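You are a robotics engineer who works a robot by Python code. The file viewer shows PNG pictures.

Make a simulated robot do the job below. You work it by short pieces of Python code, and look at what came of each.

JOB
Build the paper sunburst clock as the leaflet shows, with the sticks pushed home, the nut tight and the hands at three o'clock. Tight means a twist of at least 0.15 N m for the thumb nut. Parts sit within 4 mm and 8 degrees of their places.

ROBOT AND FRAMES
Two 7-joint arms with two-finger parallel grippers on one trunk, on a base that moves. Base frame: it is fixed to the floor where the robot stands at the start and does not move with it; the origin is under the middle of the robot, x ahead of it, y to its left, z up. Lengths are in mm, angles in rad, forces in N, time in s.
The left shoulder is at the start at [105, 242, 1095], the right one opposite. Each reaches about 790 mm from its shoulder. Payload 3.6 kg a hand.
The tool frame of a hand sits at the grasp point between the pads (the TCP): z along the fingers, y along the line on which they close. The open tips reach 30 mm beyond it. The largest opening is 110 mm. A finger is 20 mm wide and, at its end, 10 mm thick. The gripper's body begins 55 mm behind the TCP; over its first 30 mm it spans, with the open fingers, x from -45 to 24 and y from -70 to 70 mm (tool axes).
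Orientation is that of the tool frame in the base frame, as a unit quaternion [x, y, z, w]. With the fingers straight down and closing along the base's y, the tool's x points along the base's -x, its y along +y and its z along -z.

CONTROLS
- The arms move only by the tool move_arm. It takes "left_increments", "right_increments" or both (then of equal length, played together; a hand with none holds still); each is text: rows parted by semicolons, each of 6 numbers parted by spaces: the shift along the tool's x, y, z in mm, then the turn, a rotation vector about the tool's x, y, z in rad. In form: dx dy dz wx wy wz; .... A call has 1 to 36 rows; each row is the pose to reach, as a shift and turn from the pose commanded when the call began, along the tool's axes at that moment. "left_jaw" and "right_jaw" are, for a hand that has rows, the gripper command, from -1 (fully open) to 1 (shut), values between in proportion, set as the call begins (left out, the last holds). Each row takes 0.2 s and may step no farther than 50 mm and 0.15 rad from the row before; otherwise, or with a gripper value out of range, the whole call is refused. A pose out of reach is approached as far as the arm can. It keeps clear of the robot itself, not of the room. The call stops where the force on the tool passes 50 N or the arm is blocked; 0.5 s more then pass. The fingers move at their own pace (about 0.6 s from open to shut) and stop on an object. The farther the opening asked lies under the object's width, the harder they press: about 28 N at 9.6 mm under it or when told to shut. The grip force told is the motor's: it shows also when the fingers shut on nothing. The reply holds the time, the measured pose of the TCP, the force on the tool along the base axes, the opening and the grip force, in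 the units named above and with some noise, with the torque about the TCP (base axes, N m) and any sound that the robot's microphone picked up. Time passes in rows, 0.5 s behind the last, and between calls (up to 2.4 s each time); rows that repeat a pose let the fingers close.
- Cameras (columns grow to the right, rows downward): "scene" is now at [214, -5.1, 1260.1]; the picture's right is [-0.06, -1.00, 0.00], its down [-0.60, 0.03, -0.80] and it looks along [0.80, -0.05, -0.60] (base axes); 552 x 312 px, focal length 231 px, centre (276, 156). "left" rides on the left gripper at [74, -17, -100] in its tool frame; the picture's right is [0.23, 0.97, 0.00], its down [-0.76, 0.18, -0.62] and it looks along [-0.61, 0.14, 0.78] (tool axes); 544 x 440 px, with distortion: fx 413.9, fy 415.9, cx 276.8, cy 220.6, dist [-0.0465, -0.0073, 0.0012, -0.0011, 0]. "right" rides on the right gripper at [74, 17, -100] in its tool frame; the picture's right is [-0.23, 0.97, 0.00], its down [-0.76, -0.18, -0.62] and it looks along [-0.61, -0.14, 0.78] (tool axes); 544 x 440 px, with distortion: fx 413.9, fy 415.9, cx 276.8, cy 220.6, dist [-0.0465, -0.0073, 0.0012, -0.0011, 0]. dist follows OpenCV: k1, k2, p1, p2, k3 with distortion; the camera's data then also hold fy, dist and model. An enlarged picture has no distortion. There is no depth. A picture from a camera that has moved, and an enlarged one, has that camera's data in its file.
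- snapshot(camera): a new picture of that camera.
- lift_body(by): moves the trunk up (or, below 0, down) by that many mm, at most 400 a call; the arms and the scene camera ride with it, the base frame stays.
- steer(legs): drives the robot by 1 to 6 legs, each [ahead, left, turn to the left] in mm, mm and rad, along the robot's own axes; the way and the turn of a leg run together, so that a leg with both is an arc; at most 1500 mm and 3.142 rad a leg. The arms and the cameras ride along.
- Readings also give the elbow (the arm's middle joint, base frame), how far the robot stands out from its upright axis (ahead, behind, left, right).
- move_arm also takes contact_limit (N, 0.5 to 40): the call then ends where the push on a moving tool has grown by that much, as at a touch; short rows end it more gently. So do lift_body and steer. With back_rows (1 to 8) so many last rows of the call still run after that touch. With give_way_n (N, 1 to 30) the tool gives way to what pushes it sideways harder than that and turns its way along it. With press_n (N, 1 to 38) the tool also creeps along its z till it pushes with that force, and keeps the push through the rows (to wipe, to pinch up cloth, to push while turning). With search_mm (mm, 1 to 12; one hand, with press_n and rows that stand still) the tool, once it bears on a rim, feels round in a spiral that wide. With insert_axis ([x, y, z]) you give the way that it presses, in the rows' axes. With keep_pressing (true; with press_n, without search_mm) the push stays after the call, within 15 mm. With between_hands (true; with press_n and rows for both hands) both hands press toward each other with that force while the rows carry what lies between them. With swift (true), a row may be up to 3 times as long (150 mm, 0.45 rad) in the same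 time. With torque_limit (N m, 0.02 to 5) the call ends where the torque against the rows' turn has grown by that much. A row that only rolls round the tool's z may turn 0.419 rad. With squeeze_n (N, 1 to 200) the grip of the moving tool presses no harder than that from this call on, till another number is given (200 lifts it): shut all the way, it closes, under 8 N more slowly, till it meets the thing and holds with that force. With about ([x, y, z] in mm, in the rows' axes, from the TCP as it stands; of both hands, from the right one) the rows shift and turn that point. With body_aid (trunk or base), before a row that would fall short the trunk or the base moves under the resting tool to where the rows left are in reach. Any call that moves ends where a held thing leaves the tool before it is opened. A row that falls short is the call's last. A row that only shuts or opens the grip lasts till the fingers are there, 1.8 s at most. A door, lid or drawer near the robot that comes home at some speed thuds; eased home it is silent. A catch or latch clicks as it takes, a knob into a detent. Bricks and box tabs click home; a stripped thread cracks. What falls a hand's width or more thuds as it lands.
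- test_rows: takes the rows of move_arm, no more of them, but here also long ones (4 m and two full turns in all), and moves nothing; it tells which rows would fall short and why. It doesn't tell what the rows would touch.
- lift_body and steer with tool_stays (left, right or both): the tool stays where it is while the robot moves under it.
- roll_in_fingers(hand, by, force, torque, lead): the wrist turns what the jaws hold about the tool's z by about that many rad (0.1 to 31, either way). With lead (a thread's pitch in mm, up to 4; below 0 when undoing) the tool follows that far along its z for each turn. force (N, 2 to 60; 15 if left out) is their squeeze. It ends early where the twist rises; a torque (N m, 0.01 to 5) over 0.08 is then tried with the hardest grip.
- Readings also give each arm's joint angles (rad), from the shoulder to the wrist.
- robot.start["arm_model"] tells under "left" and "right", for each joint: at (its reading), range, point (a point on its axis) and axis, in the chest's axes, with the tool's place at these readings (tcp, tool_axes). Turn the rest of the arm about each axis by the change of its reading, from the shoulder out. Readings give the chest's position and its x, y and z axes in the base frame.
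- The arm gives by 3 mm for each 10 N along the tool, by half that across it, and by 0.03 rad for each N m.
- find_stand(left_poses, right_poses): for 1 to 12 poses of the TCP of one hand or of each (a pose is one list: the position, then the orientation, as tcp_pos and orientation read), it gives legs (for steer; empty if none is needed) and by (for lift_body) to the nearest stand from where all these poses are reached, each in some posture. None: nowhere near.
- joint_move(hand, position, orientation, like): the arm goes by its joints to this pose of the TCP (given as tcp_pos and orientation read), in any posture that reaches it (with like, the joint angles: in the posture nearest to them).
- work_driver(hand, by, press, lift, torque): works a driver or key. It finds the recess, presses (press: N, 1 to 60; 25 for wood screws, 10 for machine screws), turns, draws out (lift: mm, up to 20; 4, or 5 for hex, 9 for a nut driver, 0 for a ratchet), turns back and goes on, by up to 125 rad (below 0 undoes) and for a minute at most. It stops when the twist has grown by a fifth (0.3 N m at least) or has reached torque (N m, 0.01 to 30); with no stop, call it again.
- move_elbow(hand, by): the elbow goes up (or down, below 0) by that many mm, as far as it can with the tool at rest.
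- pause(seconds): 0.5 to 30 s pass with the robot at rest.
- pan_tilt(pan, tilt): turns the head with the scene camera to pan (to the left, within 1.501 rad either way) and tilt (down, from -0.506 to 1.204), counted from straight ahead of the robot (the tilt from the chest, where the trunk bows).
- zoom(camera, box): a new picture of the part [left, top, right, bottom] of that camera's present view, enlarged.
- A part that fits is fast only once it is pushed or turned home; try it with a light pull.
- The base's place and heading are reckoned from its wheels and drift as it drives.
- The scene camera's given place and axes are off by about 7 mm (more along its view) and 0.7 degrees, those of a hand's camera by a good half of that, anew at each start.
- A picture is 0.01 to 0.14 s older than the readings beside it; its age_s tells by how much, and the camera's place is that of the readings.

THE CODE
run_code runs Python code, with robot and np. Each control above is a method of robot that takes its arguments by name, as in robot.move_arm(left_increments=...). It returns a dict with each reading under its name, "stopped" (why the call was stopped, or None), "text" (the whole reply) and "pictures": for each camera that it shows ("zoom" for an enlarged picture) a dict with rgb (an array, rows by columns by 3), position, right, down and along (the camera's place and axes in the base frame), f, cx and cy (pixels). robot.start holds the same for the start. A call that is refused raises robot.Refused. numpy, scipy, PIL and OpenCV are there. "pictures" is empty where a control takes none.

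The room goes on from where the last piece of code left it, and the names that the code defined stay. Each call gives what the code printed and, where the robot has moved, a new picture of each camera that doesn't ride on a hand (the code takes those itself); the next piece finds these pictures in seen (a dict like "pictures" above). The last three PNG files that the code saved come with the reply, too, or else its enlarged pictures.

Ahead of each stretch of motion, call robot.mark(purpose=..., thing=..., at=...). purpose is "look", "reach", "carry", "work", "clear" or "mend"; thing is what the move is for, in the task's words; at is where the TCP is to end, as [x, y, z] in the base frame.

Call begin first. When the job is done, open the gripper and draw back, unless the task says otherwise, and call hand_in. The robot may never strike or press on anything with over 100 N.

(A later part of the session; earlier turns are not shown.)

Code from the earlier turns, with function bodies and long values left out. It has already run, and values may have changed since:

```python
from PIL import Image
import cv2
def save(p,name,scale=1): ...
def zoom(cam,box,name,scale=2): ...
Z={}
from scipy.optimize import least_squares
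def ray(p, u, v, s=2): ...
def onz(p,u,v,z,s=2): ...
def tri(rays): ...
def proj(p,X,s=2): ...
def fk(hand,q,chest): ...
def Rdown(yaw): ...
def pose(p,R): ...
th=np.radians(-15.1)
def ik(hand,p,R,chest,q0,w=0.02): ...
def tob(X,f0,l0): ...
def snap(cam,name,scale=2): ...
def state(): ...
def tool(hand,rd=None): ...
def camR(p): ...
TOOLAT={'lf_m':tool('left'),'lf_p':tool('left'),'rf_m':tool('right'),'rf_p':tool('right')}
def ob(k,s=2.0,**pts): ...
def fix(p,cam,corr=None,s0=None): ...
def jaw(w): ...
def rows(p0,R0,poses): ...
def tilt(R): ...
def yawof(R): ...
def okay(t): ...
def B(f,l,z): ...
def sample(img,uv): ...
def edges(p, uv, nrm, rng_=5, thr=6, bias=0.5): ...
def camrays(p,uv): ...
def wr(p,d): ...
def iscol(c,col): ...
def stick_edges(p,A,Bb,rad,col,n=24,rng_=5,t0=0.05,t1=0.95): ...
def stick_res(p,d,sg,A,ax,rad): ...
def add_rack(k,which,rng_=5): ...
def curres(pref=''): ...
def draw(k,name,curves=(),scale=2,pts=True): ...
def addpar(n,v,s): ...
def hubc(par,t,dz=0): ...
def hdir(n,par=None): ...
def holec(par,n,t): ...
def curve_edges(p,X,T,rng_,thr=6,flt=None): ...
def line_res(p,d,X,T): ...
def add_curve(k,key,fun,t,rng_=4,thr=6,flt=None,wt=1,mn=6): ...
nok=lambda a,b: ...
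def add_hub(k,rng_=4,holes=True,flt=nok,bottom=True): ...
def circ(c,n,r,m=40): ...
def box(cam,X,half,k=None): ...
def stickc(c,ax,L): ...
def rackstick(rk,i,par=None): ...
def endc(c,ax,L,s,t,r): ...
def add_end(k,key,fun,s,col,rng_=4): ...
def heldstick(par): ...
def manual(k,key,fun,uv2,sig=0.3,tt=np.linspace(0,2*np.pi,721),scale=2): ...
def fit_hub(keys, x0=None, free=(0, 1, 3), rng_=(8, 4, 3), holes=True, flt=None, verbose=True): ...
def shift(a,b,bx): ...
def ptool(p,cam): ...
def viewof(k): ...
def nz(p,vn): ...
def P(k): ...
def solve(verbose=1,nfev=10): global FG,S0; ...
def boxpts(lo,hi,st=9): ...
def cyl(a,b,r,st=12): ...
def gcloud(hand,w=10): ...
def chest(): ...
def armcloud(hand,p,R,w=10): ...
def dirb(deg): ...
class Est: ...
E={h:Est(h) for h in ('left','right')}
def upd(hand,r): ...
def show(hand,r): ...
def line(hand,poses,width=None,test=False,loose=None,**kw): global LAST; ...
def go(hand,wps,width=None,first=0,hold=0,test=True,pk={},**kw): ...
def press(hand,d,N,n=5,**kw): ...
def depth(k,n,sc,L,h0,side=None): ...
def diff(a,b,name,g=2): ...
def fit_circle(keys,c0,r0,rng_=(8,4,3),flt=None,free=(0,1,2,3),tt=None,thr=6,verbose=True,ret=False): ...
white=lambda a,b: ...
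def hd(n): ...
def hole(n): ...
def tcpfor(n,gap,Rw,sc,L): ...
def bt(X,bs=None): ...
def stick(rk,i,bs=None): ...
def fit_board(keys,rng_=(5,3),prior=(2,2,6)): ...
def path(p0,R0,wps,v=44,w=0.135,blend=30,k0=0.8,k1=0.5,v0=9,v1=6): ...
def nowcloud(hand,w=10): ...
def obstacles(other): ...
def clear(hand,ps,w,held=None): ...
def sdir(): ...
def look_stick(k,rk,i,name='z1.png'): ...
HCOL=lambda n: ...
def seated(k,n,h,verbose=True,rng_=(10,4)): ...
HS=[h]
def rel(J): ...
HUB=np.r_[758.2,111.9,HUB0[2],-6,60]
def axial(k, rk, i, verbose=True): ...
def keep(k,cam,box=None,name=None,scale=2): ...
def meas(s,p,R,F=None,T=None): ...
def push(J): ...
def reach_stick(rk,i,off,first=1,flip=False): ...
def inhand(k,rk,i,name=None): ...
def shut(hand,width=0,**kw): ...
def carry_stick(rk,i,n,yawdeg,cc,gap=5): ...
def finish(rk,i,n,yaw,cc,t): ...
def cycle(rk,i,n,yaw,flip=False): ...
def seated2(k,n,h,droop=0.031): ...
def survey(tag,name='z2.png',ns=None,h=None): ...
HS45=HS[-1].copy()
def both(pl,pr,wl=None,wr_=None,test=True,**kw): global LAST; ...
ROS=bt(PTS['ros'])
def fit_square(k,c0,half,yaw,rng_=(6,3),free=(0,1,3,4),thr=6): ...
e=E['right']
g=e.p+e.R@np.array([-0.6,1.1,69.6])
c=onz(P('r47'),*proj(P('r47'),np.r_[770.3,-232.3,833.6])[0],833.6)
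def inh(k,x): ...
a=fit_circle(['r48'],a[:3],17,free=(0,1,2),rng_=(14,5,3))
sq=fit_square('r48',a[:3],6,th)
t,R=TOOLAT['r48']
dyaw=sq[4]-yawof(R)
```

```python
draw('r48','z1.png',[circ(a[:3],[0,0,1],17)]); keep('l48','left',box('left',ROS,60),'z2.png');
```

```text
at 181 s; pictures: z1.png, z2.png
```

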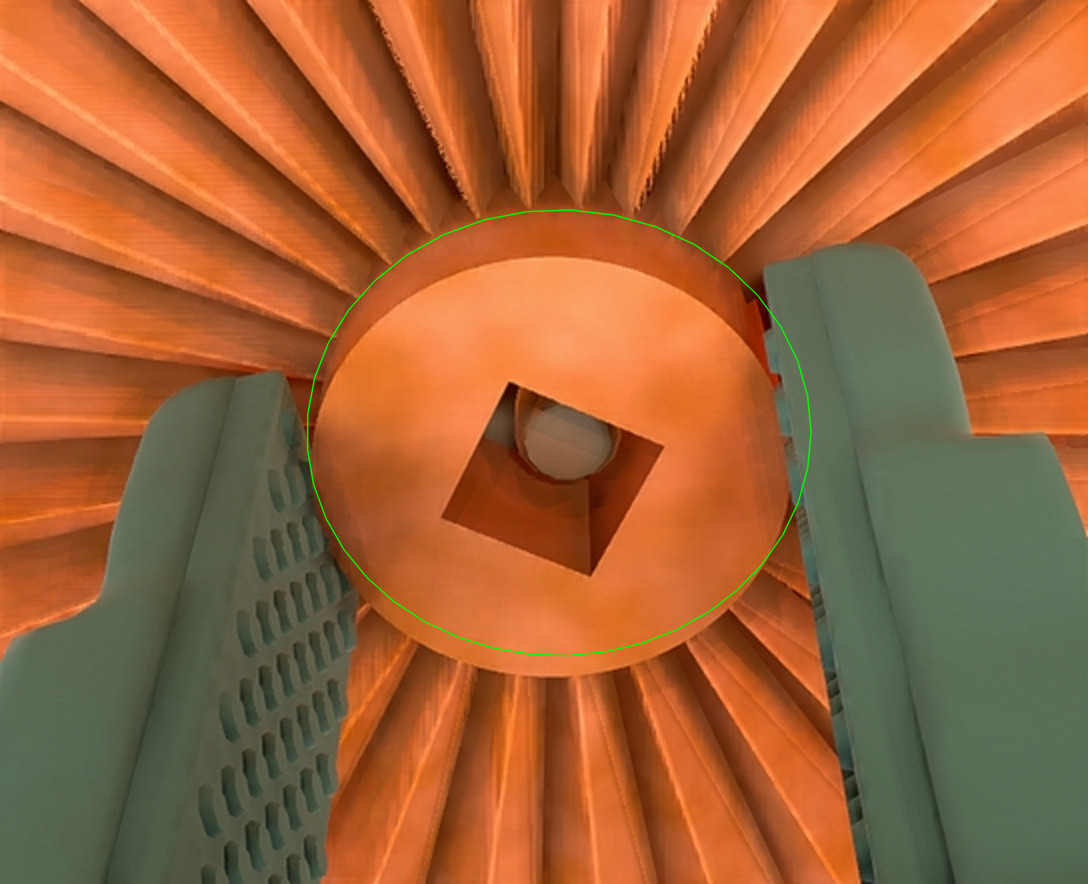

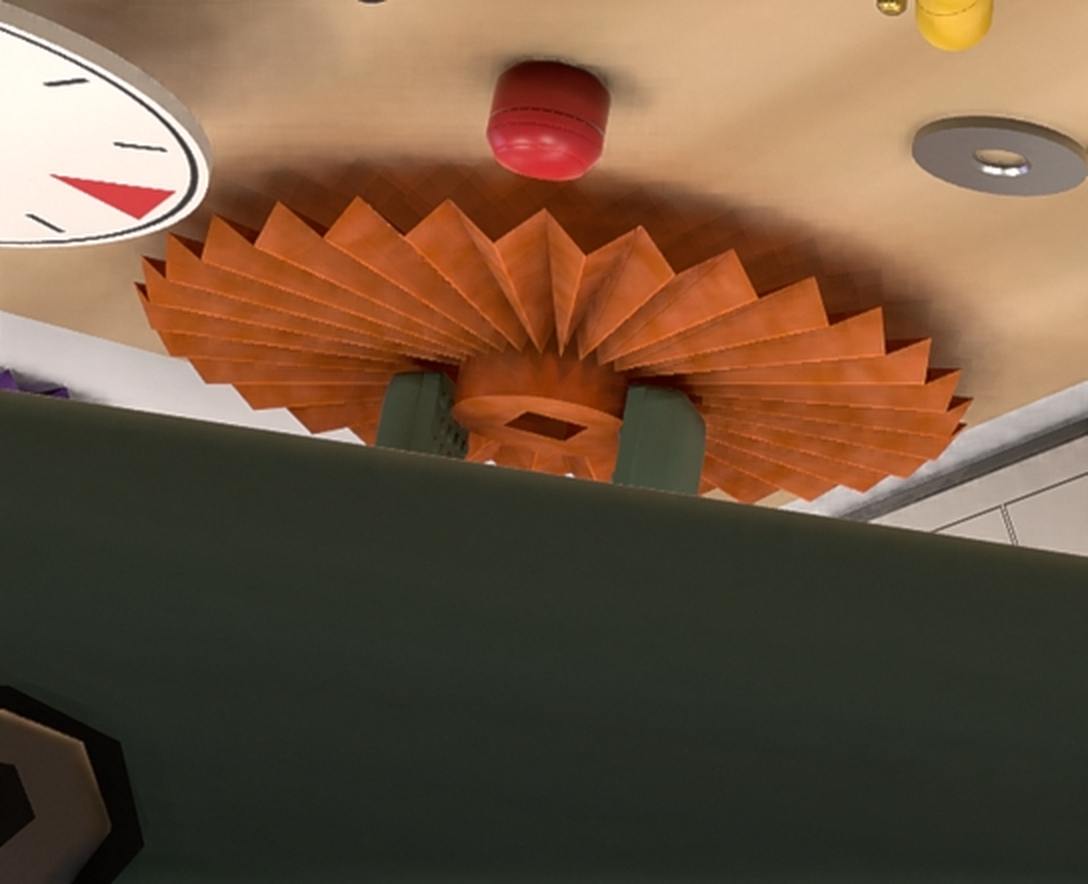

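```python
nog=lambda A,Bq:~iscol(A,'g')&~iscol(Bq,'g')
a=fit_circle(['r48'],onz(P('r48'),553,479,833.6),17,free=(0,1,2),rng_=(6,3)); v=inh('r48',a); sq=fit_square('r48',a[:3],6,th); inh('r48',sq)
t,R=TOOLAT['r48']; dyaw=sq[4]-yawof(R); print('square yaw in tool',np.degrees(dyaw))
HUB[:2]=[758.6,112.0]; HUB[3]=-5.7; SH=np.r_[HUB[:2],HUB[2]]
Rw=Rdown(th+HUB[3]/1000-dyaw); v=np.array([v[0],v[1]*0.3,v[2]]); e=E['right']
def over(v,Rw,z): return np.r_[SH[:2],SH[2]+z]-Rw@v     # part point v over the spindle, z above the hub's face
tg=over(v,Rw,63)
ps=path(e.p,e.R,[(np.r_[e.p[:2],950],e.R),(np.r_[tg[:2],955],Rw),(tg,Rw)],blend=(45,20),k1=0.45)
print(len(ps),clear('right',ps,34,circ(np.array([0,0,35.]),[0,0,1],76,60)))
robot.mark(purpose='carry',thing='rosette',at=over(v,Rw,13).tolist())
line('right',ps,test=True)
keep('r49','right',Z and box('right',E['right'].p+E['right'].R@v,110),'z1.png'); keep('l49','left',box('left',SH+[0,0,35],110),'z2.png');
```

```text
circle [ 770.57 -233.82  835.02   17.  ] n 114 med 0.02
   in tool [-0.09  0.1  23.82]
square [ 770.59 -233.82  835.02    5.98] yaw rel board 1.77 n 48 med 0.011
   in tool [-0.09  0.12 23.82]
square yaw in tool 51.92311866517911
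14 [80. 29. 12.]
right t 185.2 p [758.6 110.6 932.6] est [758.75 111.4  933.69] yaw -67.40 tilt [-0.04  0.01] F [0.5, 0.5, -0.2]  T [-0.01, 0.03, 0.04] w 33.0 g 16.7
at 185 s; pictures: scene, z1.png, z2.png
```

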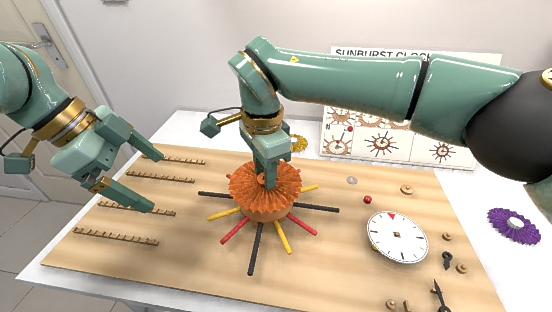

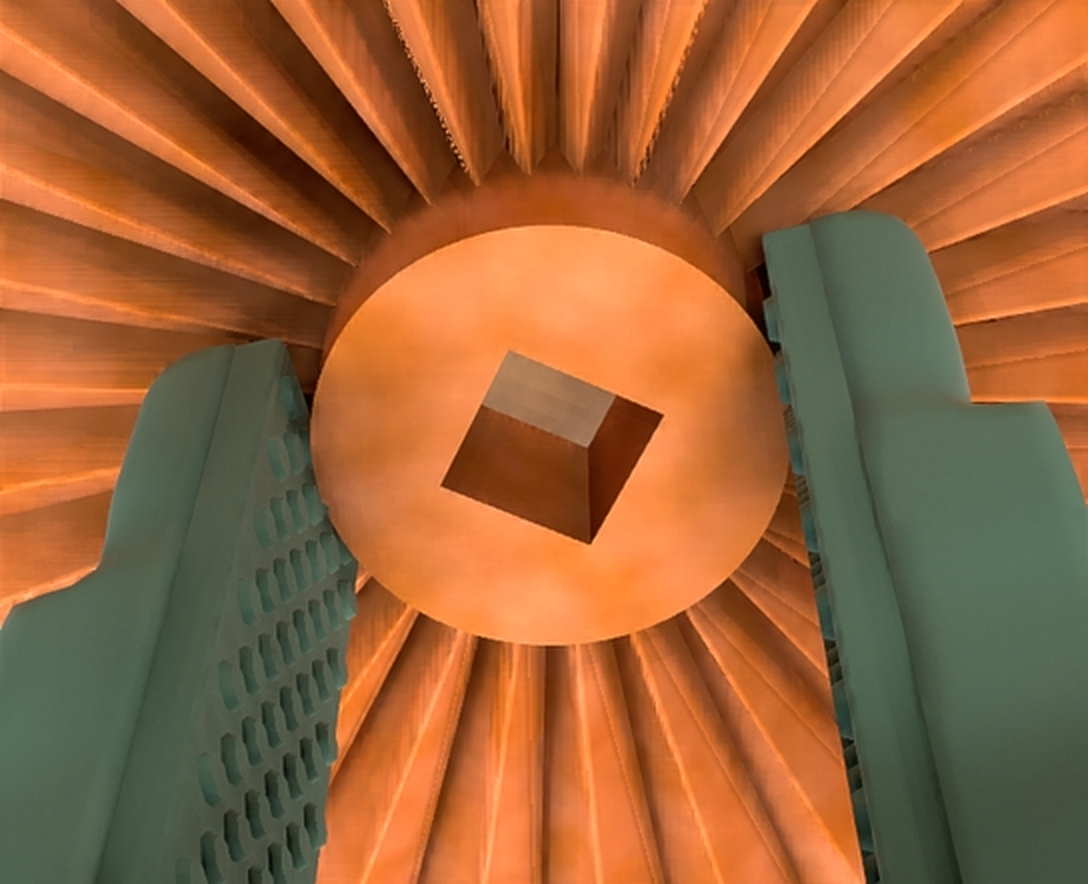

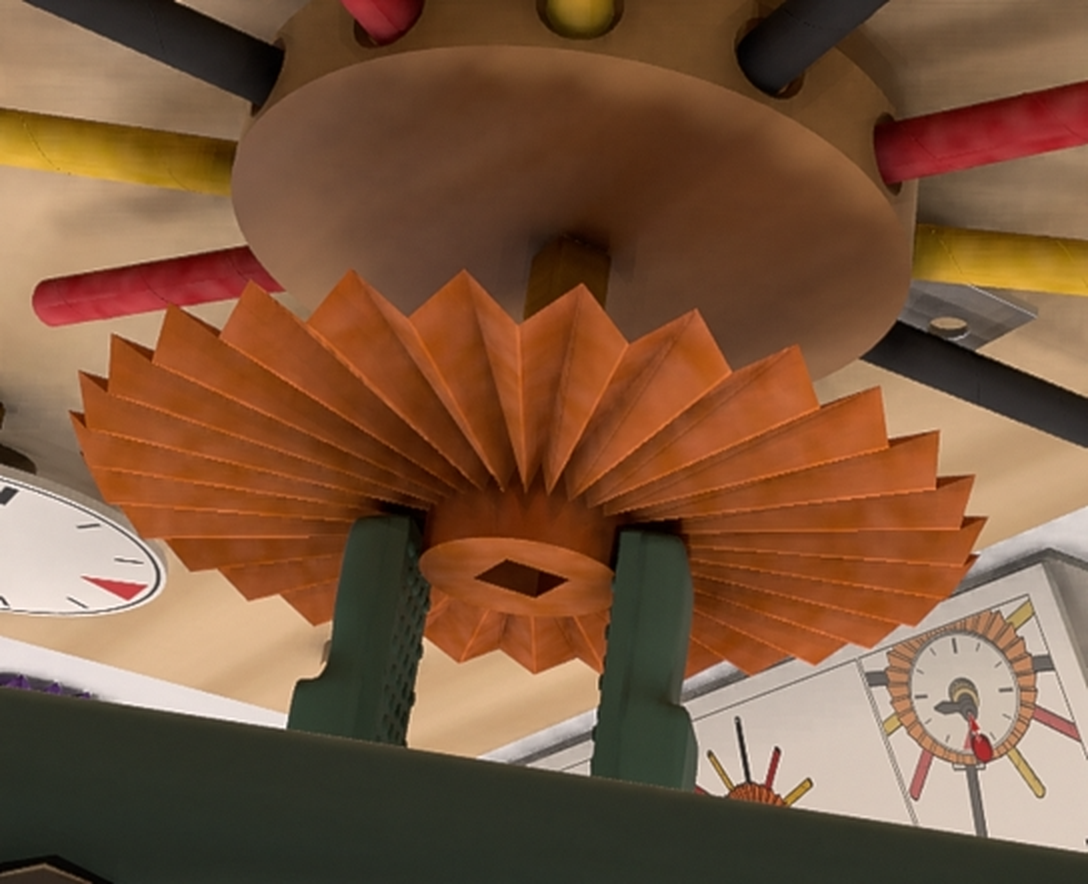

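```python
line('right',[(over(v,Rw,z),Rw) for z in (58,53,48,44,42)],contact_limit=4)
keep('r50','right',box('right',E['right'].p+E['right'].R@v,70),'z1.png'); keep('l50','left',box('left',SH+[0,0,40],45),'z2.png');
```

```text
right t 186.5 p [758.4 112.  912.7] est [758.32 111.89 913.38] yaw -67.38 tilt [-0.04  0.06] F [0.5, -0.3, -0.5]  T [0.0, -0.01, -0.01] w 33.0 g 16.4
at 187 s; pictures: scene, z1.png, z2.png
```

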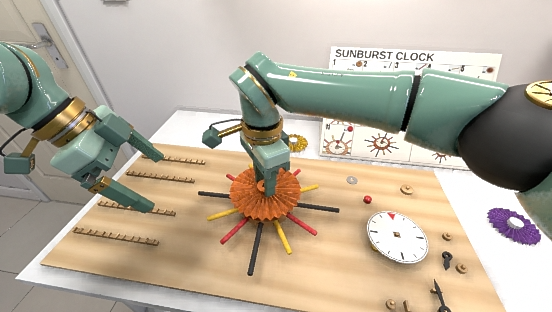

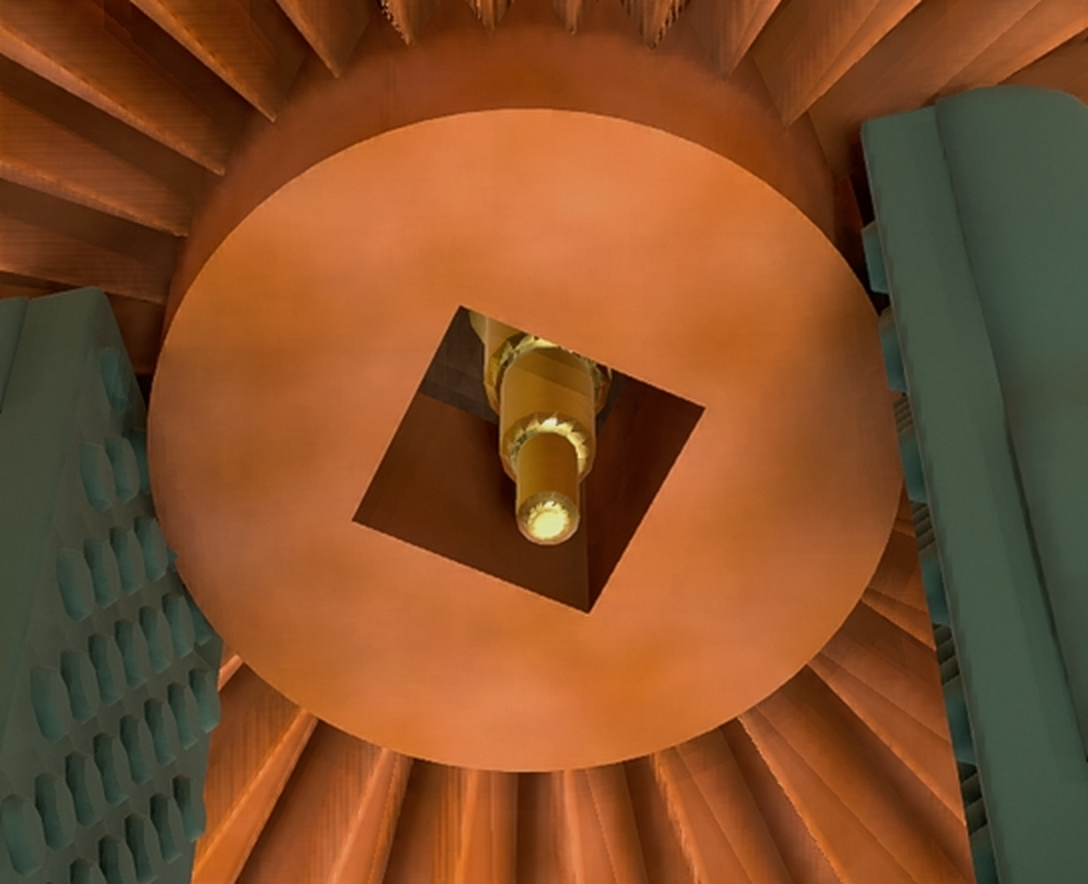

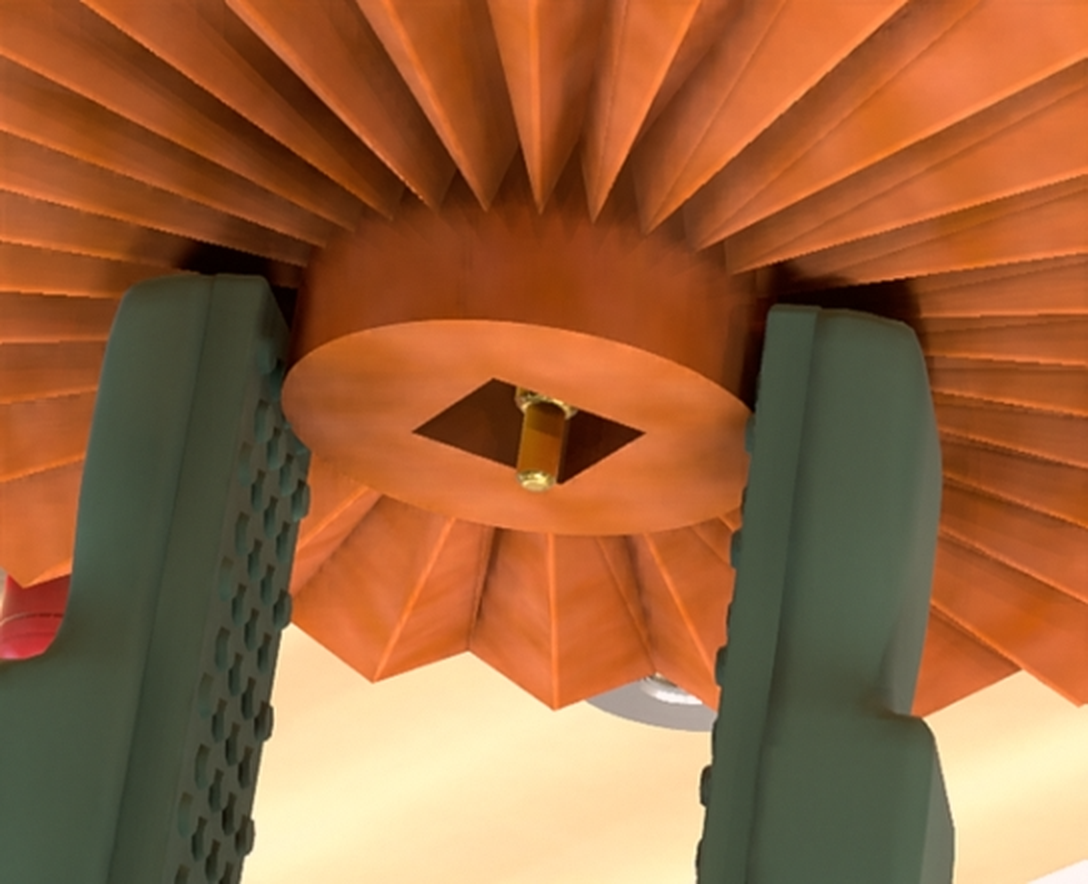

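```python
A,ra=tri([ray(P('r50'),527.5,464),ray(P('l50'),528.5,432)]); Bq,rb=tri([ray(P('r50'),547,519),ray(P('l50'),535,483)]); d=Bq-A; print(A,ra,Bq,rb,'pin - hole',d)
print('pin in tool',inh('r50',Bq),inh('r50',A))
e=E['right']; p0=e.p+[d[0],d[1],0]; ztop=45.4-d[2]; print('boss top now',ztop)
robot.mark(purpose='carry',thing='rosette',at=(p0-[0,0,ztop-14]).tolist())
line('right',[(p0-[0,0,ztop-z],e.R) for z in (39,35,32,30,28,25,21,18,16,14.8,13.8,13)],contact_limit=4)
keep('r51','right',box('right',E['right'].p+E['right'].R@v,70),'z1.png'); keep('l51','left',box('left',SH+[0,0,15],110),'z2.png');
```

```text
[758.13 108.11 885.16] [0.09, 0.09] [759.22 107.33 888.51] [0.06, 0.06] pin - hole [ 1.09 -0.78  3.34]
   in tool [-4.28  0.08 25.77]
   in tool [-3.15 -0.62 29.12]
pin in tool [-4.28  0.08 25.77] [-3.15 -0.62 29.12]
boss top now 42.055710044090254
right t 188.4 p [759.1 113.2 900. ] est [759.16 111.7  900.17] yaw -67.39 tilt [-0.05  0.06] F [0.0, 0.0, 0.0]  T [-0.04, -0.03, -0.02] w 33.0 g 16.8
    ["stopped in row 7 (right hand): the force on the tool changed by as much as was asked; the commanded pose now lies on the row's line, as far along as the tool got"]
at 188 s; pictures: scene, z1.png, z2.png
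```

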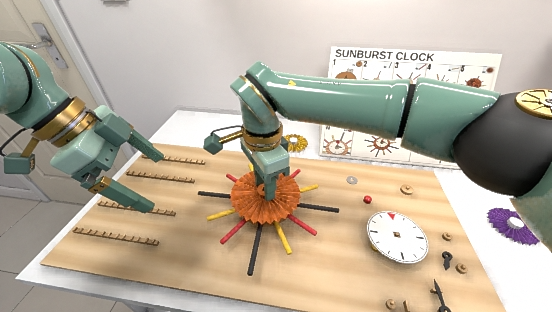

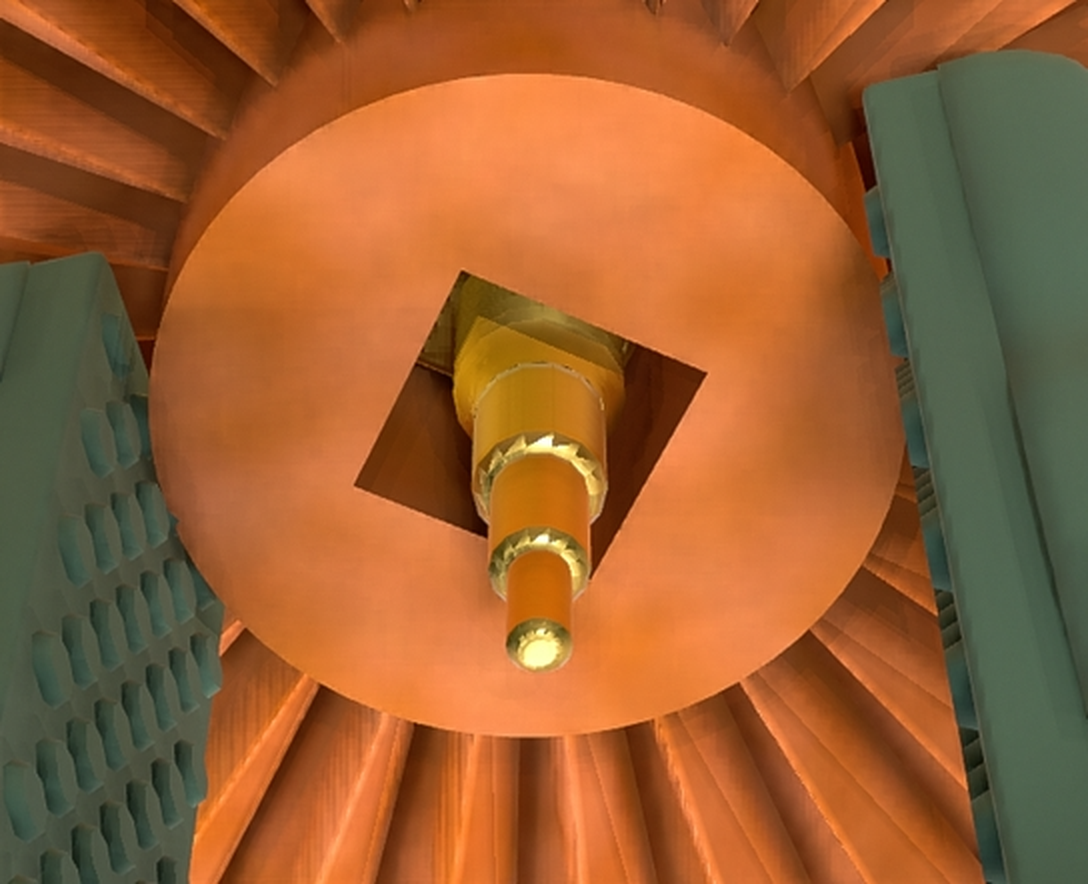

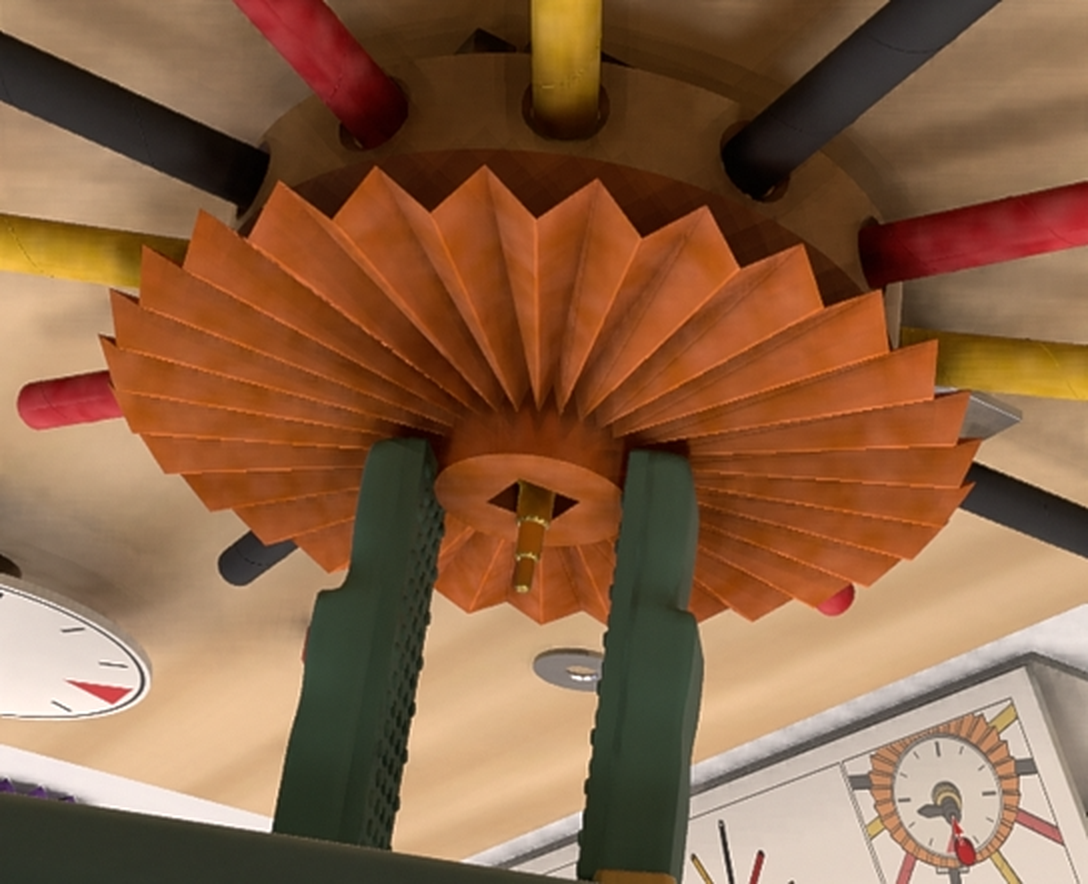

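```python
keep('l51z','left',box('left',SH+[0,0,35],45),'z2.png'); keep('s51','scene',box('scene',SH+[0,0,30],46),'z1.png');
keep('r51z','right',box('right',SH+[0,0,25],45),'z3.png');
```

```text
at 188 s; pictures: z2.png, z1.png, z3.png
```

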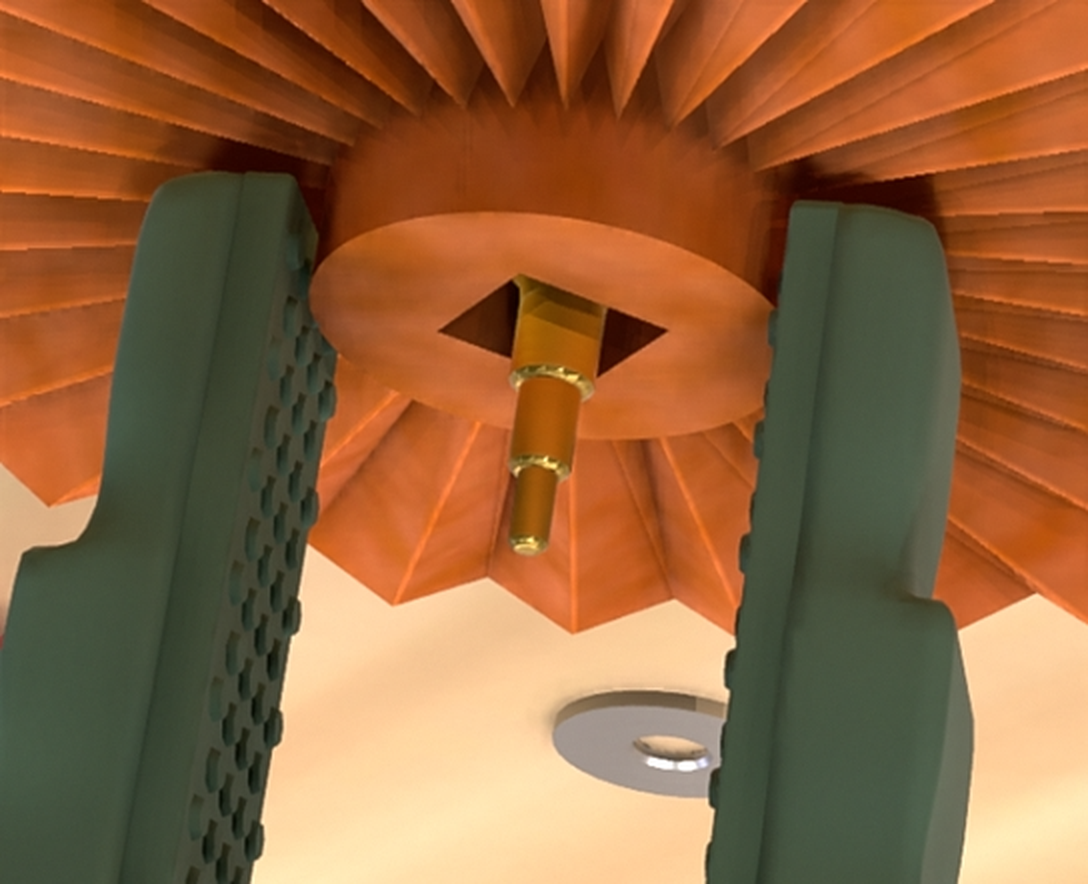

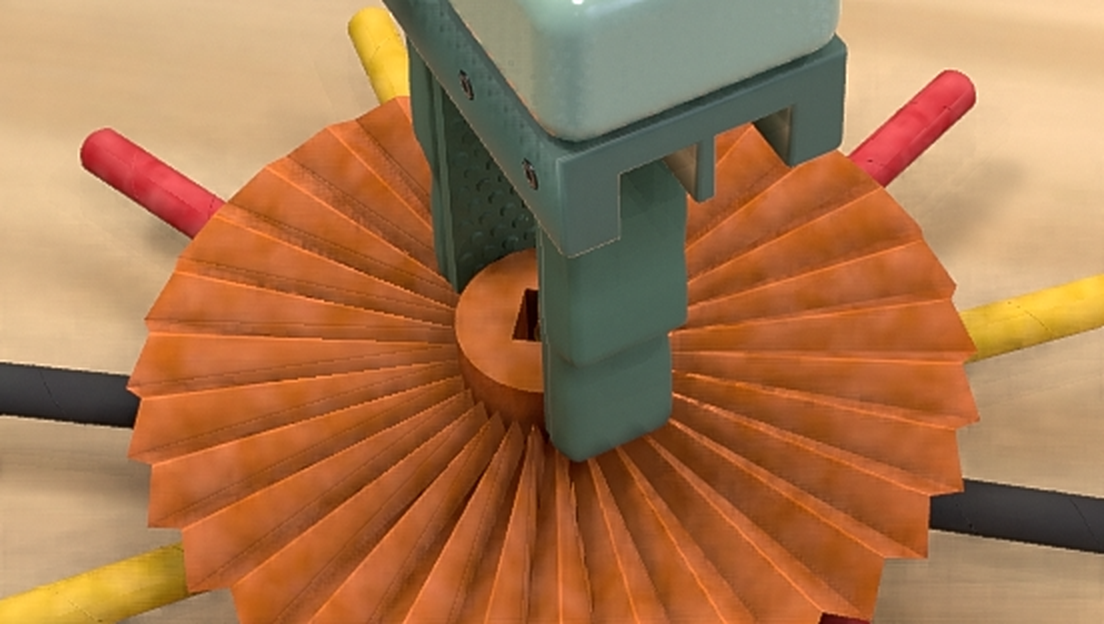

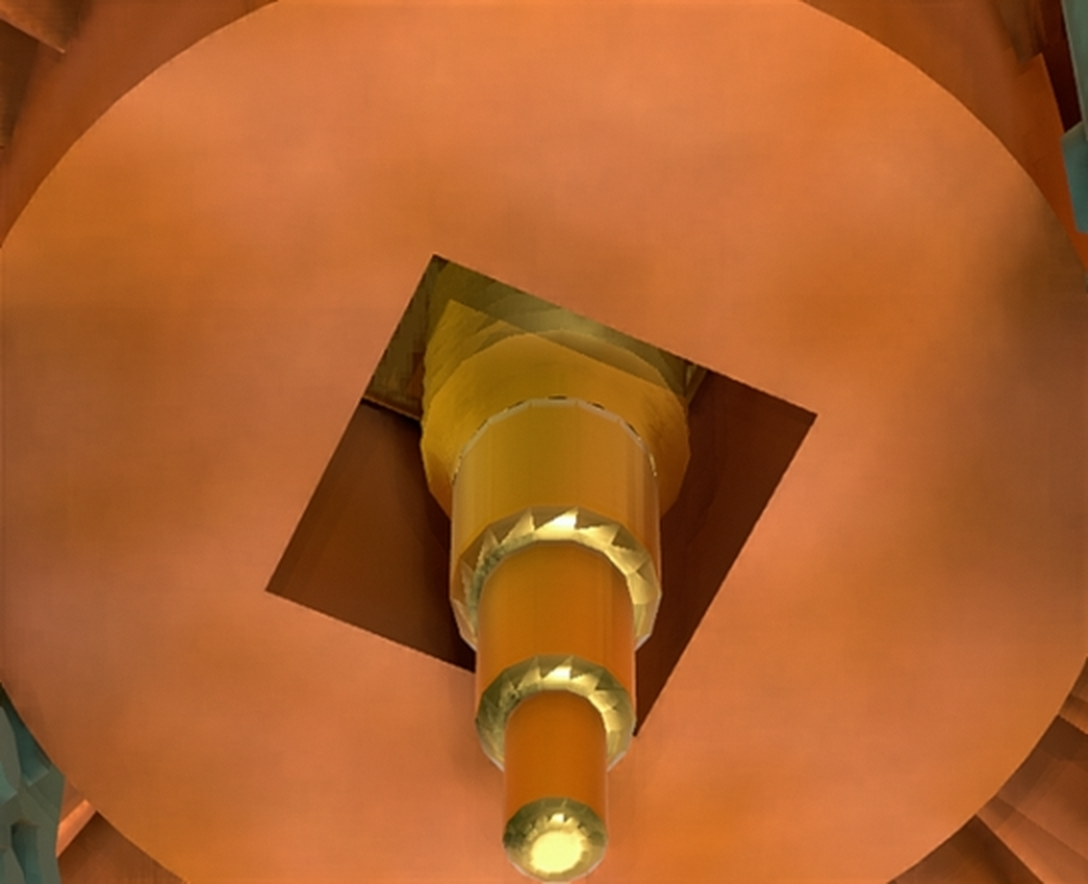

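```python
A,ra=tri([ray(P('r51z'),538.4,503.1),ray(P('l51z'),554.5,330.5)]); Bq,rb=tri([ray(P('r51z'),555,847),ray(P('l51z'),528,547)]); d=Bq-A; print(A,ra,Bq,rb,'pin - hole',d,tob(d,0,0))
t,R=TOOLAT['r51z']; print('in tool axes',R.T@d)
# one-camera version: hole at its known place in the tool, pin above it by dz
a=onz(P('r51z'),538.4,503.1,t[2]-23.82)
for dz in (15.5,16,16.5,17): b=onz(P('r51z'),555,847,a[2]+dz); print(dz,b-a,tob(b-a,0,0))
for q in [(365,402),(420,421),(688,400),(706,370)]:
    print([tob(onz(P('r51z'),*q,a[2]-h)-a,0,0)[:2] for h in (13,14)])
for q in [(403,396),(587,448),(616,396),(483,405)]:
    t9,_=TOOLAT['r49']; a9=onz(P('r49'),552,449,t9[2]-23.82); print('r49',q,[tob(onz(P('r49'),*q,a9[2]-h)-a9,0,0)[:2] for h in (13,14)])
```

```text
[758.55 110.22 872.94] [0.17, 0.17] [759.22 109.09 889.14] [0.22, 0.22] pin - hole [ 0.67 -1.13 16.2 ] [ 0.94 -0.92 16.2 ]
in tool axes [ -1.28   0.15 -16.2 ]
15.5 [ 0.72 -1.26 15.5 ] [ 1.02 -1.03 15.5 ]
16 [ 0.66 -0.92 16.  ] [ 0.88 -0.71 16.  ]
16.5 [ 0.61 -0.58 16.5 ] [ 0.74 -0.4  16.5 ]
17 [ 0.55 -0.24 17.  ] [ 0.6  -0.09 17.  ]
[array([-3.32, -5.94]), array([-3.13, -6.47])]
[array([-1.48, -5.84]), array([-1.27, -6.37])]
[array([ 5.85, -1.65]), array([ 6.11, -2.15])]
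[array([ 5.9 , -0.47]), array([ 6.16, -0.96])]
r49 (403, 396) [array([-9.21, -7.48]), array([-9.05, -8.02])]
r49 (587, 448) [array([ 5.59, -5.75]), array([ 5.85, -6.28])]
r49 (616, 396) [array([ 5.68, -0.68]), array([ 5.93, -1.17])]
r49 (483, 405) [array([-3.31, -5.64]), array([-3.11, -6.17])]
at 188 s; pictures: none, as the robot has not moved
```

```python
e=E['right']; p0=e.p+[d[0],d[1],0]; ztop=45.4-d[2]
line('right',[(p0+[0,0,0.6],e.R)]*2+[(p0-[0,0,ztop-z],e.R) for z in (28,26,23,19.5,16.5,14.5,13.2,12.2)],contact_limit=4)
keep('r52','right',box('right',SH+[0,0,20],70),'z1.png'); keep('l52','left',box('left',SH+[0,0,15],110),'z2.png');
```

```text
right t 190.0 p [759.4 110.4 899.5] est [759.57 110.72 900.09] yaw -67.38 tilt [-0.05  0.07] F [0.6, 0.2, 0.7]  T [0.01, 0.04, 0.0] w 33.0 g 16.7
    ["stopped in row 5 (right hand): the force on the tool changed by as much as was asked; the commanded pose now lies on the row's line, as far along as the tool got"]
at 190 s; pictures: scene, z1.png, z2.png
```

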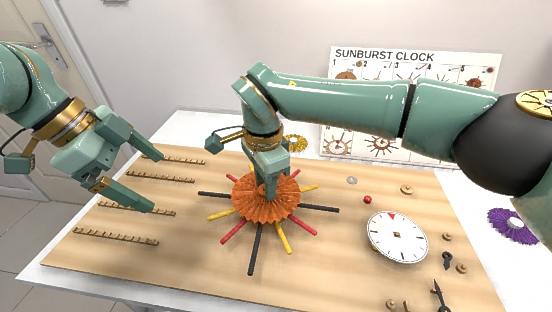

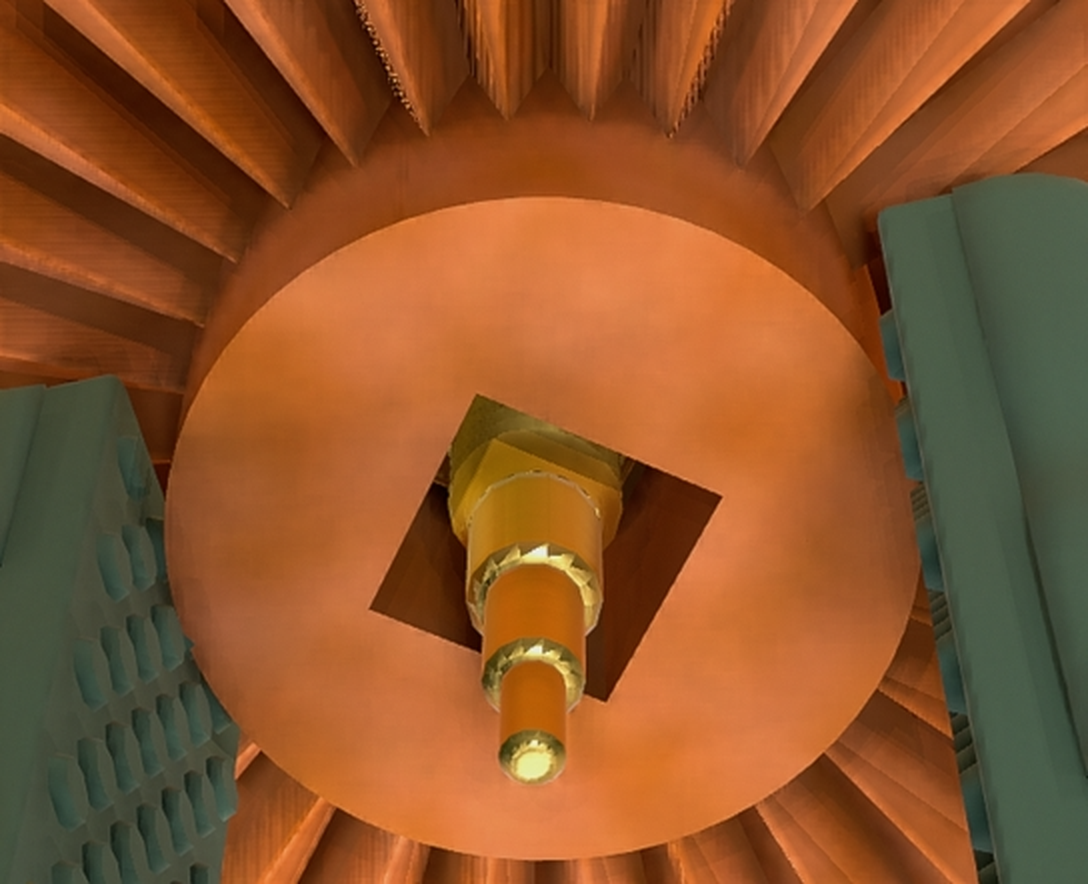

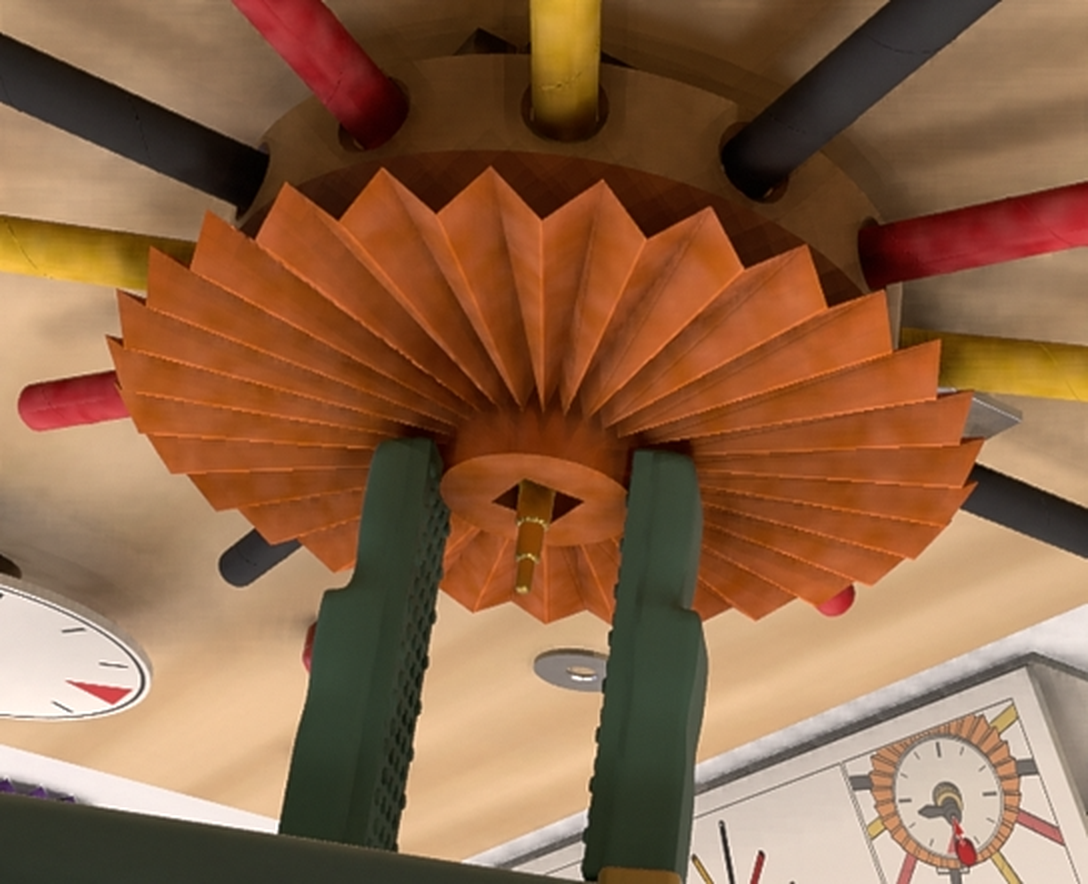

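```python
keep('r52z','right',box('right',SH+[0,0,22],45)); keep('l52z','left',box('left',SH+[0,0,35],45),'z2.png')
im=Z['r52z']['rgb'].astype(float); im=np.clip((im/255)**0.55*255,0,255); Image.fromarray(im.astype(np.uint8)).resize((1088,884),Image.BICUBIC).save('z1.png')
p=P('l47'); uv=proj(p,SH+[0,0,22],1)[0]; x0,y0=int(uv[0])-55,int(uv[1])-85
im=cv2.resize(Z['l47']['rgb'].astype(np.uint8)[y0:y0+150,x0:x0+110],None,fx=6,fy=6,interpolation=cv2.INTER_CUBIC); Image.fromarray(im).save('z3.png'); print(x0,y0)
```

```text
216 148
at 190 s; pictures: z2.png, z1.png, z3.png
```

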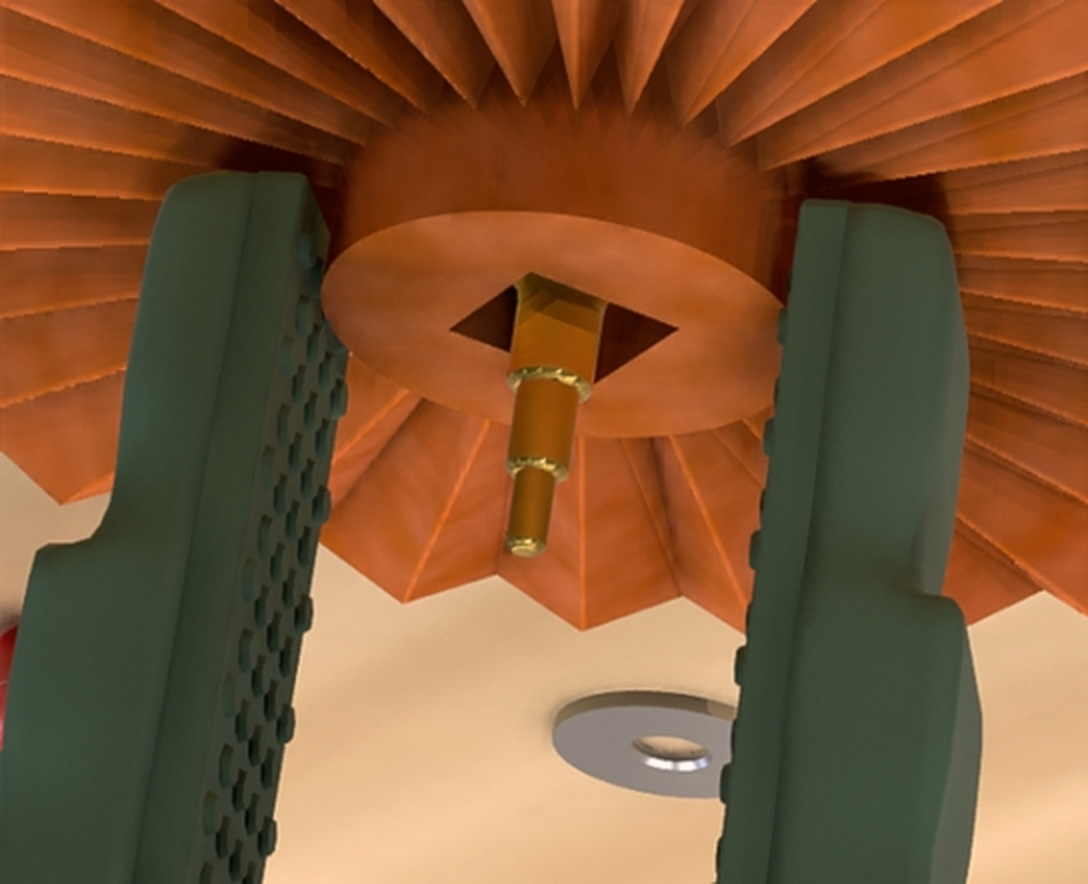

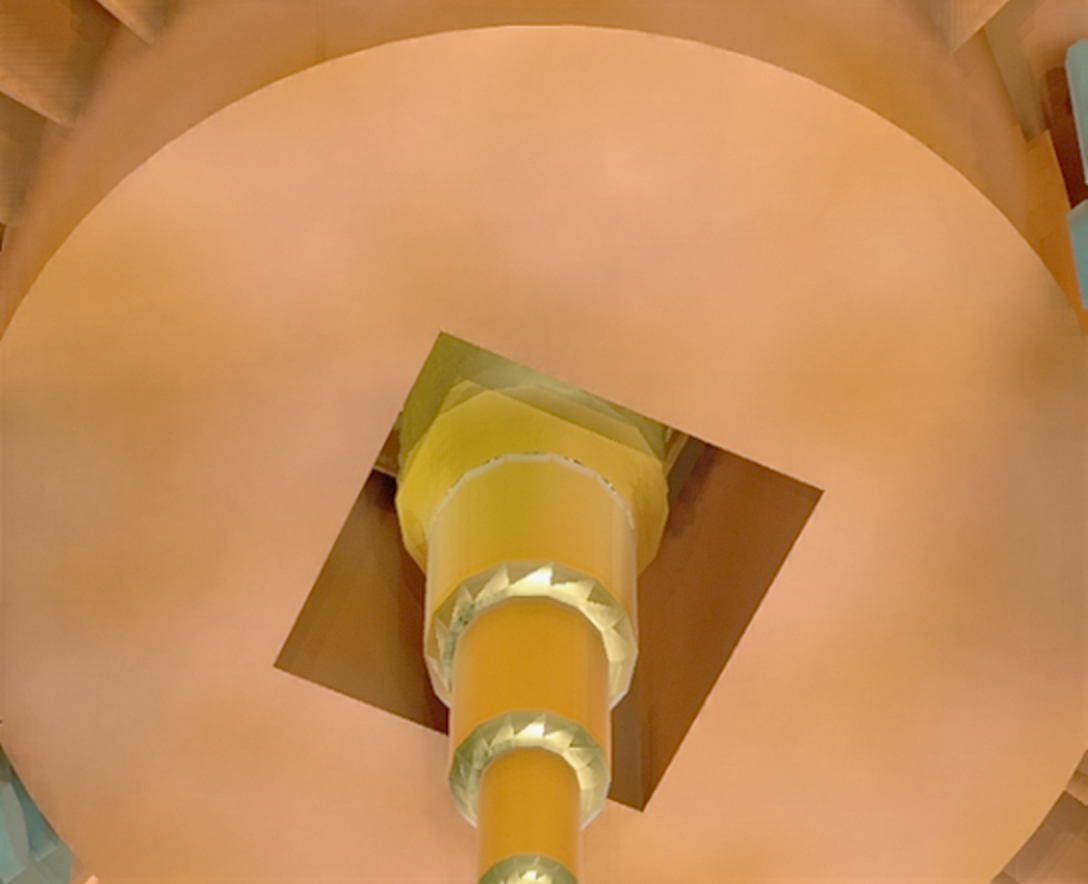

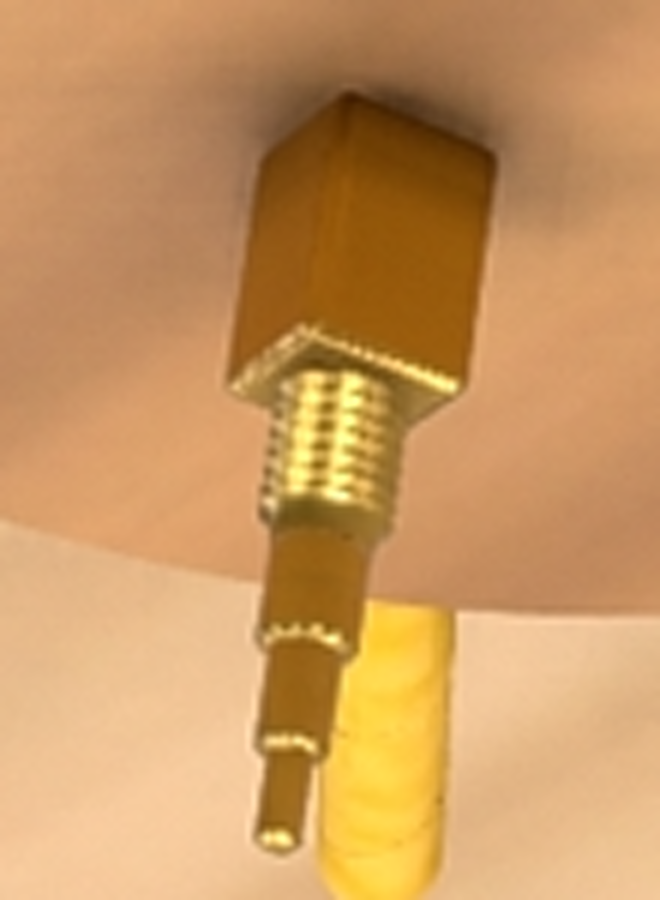

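```python
def cr(q): return (x0+(q[0]+0.5)/6-0.5,y0+(q[1]+0.5)/6-0.5)
for z,qs in ((SH[2]-1.5,[(261,160),(350,90),(498,156)]),(SH[2]+14.5,[(225,392),(312,326),(466,392)])):
    X=[tob(onz(P('l47'),*cr(q),z,1),0,0) for q in qs]; a1,a2=X[0]-X[1],X[2]-X[1]; print(a1,a2,np.linalg.norm(a1),np.linalg.norm(a2),np.degrees(np.arctan2(a1[1],a1[0])),np.degrees(np.arctan2(a2[1],a2[0])))
t,R=TOOLAT['r52z']; a=onz(P('r52z'),546,580,t[2]-23.82); sq=fit_square('r52',a,6,th)
p=P('s45s'); u_,v_=proj(p,np.r_[HS45[:2],870],1)[0]; xa,ya=int(u_)-45,int(v_)-70
X=[tob(onz(p,xa+(q[0]+.5)/6-.5,ya+(q[1]+.5)/6-.5,SH[2]+z,1),0,0) for q,z in (((182,722),0),((360,742),0),((175,553),16),((351,574),16),((383,440),16))]
for i,j in ((0,1),(2,3),(3,4)): a1=X[j]-X[i]; print(np.linalg.norm(a1),np.degrees(np.arctan2(a1[1],a1[0])))
A,ra=tri([ray(P('r52'),545,552),ray(P('l52z'),565.5,329)]); Bq,rb=tri([ray(P('r52'),532,761),ray(P('l52z'),525,549)]); d2=Bq-A; print('pin - hole',d2,tob(d2,0,0))
```

```text
[ -0.13 -10.58   0.  ] [10.24 -0.36  0.  ] 10.582633631712543 10.248304037516505 -90.69584368349712 -1.9857121492478165
[  0.01 -10.48   0.  ] [10.48 -0.47  0.  ] 10.48097757368462 10.493082814538164 -89.97260732277682 -2.569653925347962
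square [758.67 111.69 876.88   5.99] yaw rel board -0.19 n 45 med 0.007
10.918322841564548 -89.48011631903955
10.590651504384724 -90.13163457034864
10.480791614014962 -0.4510431875334192
pin - hole [-0.49 -0.16 17.22] [-0.43 -0.28 17.22]
at 190 s; pictures: none, as the robot has not moved
```

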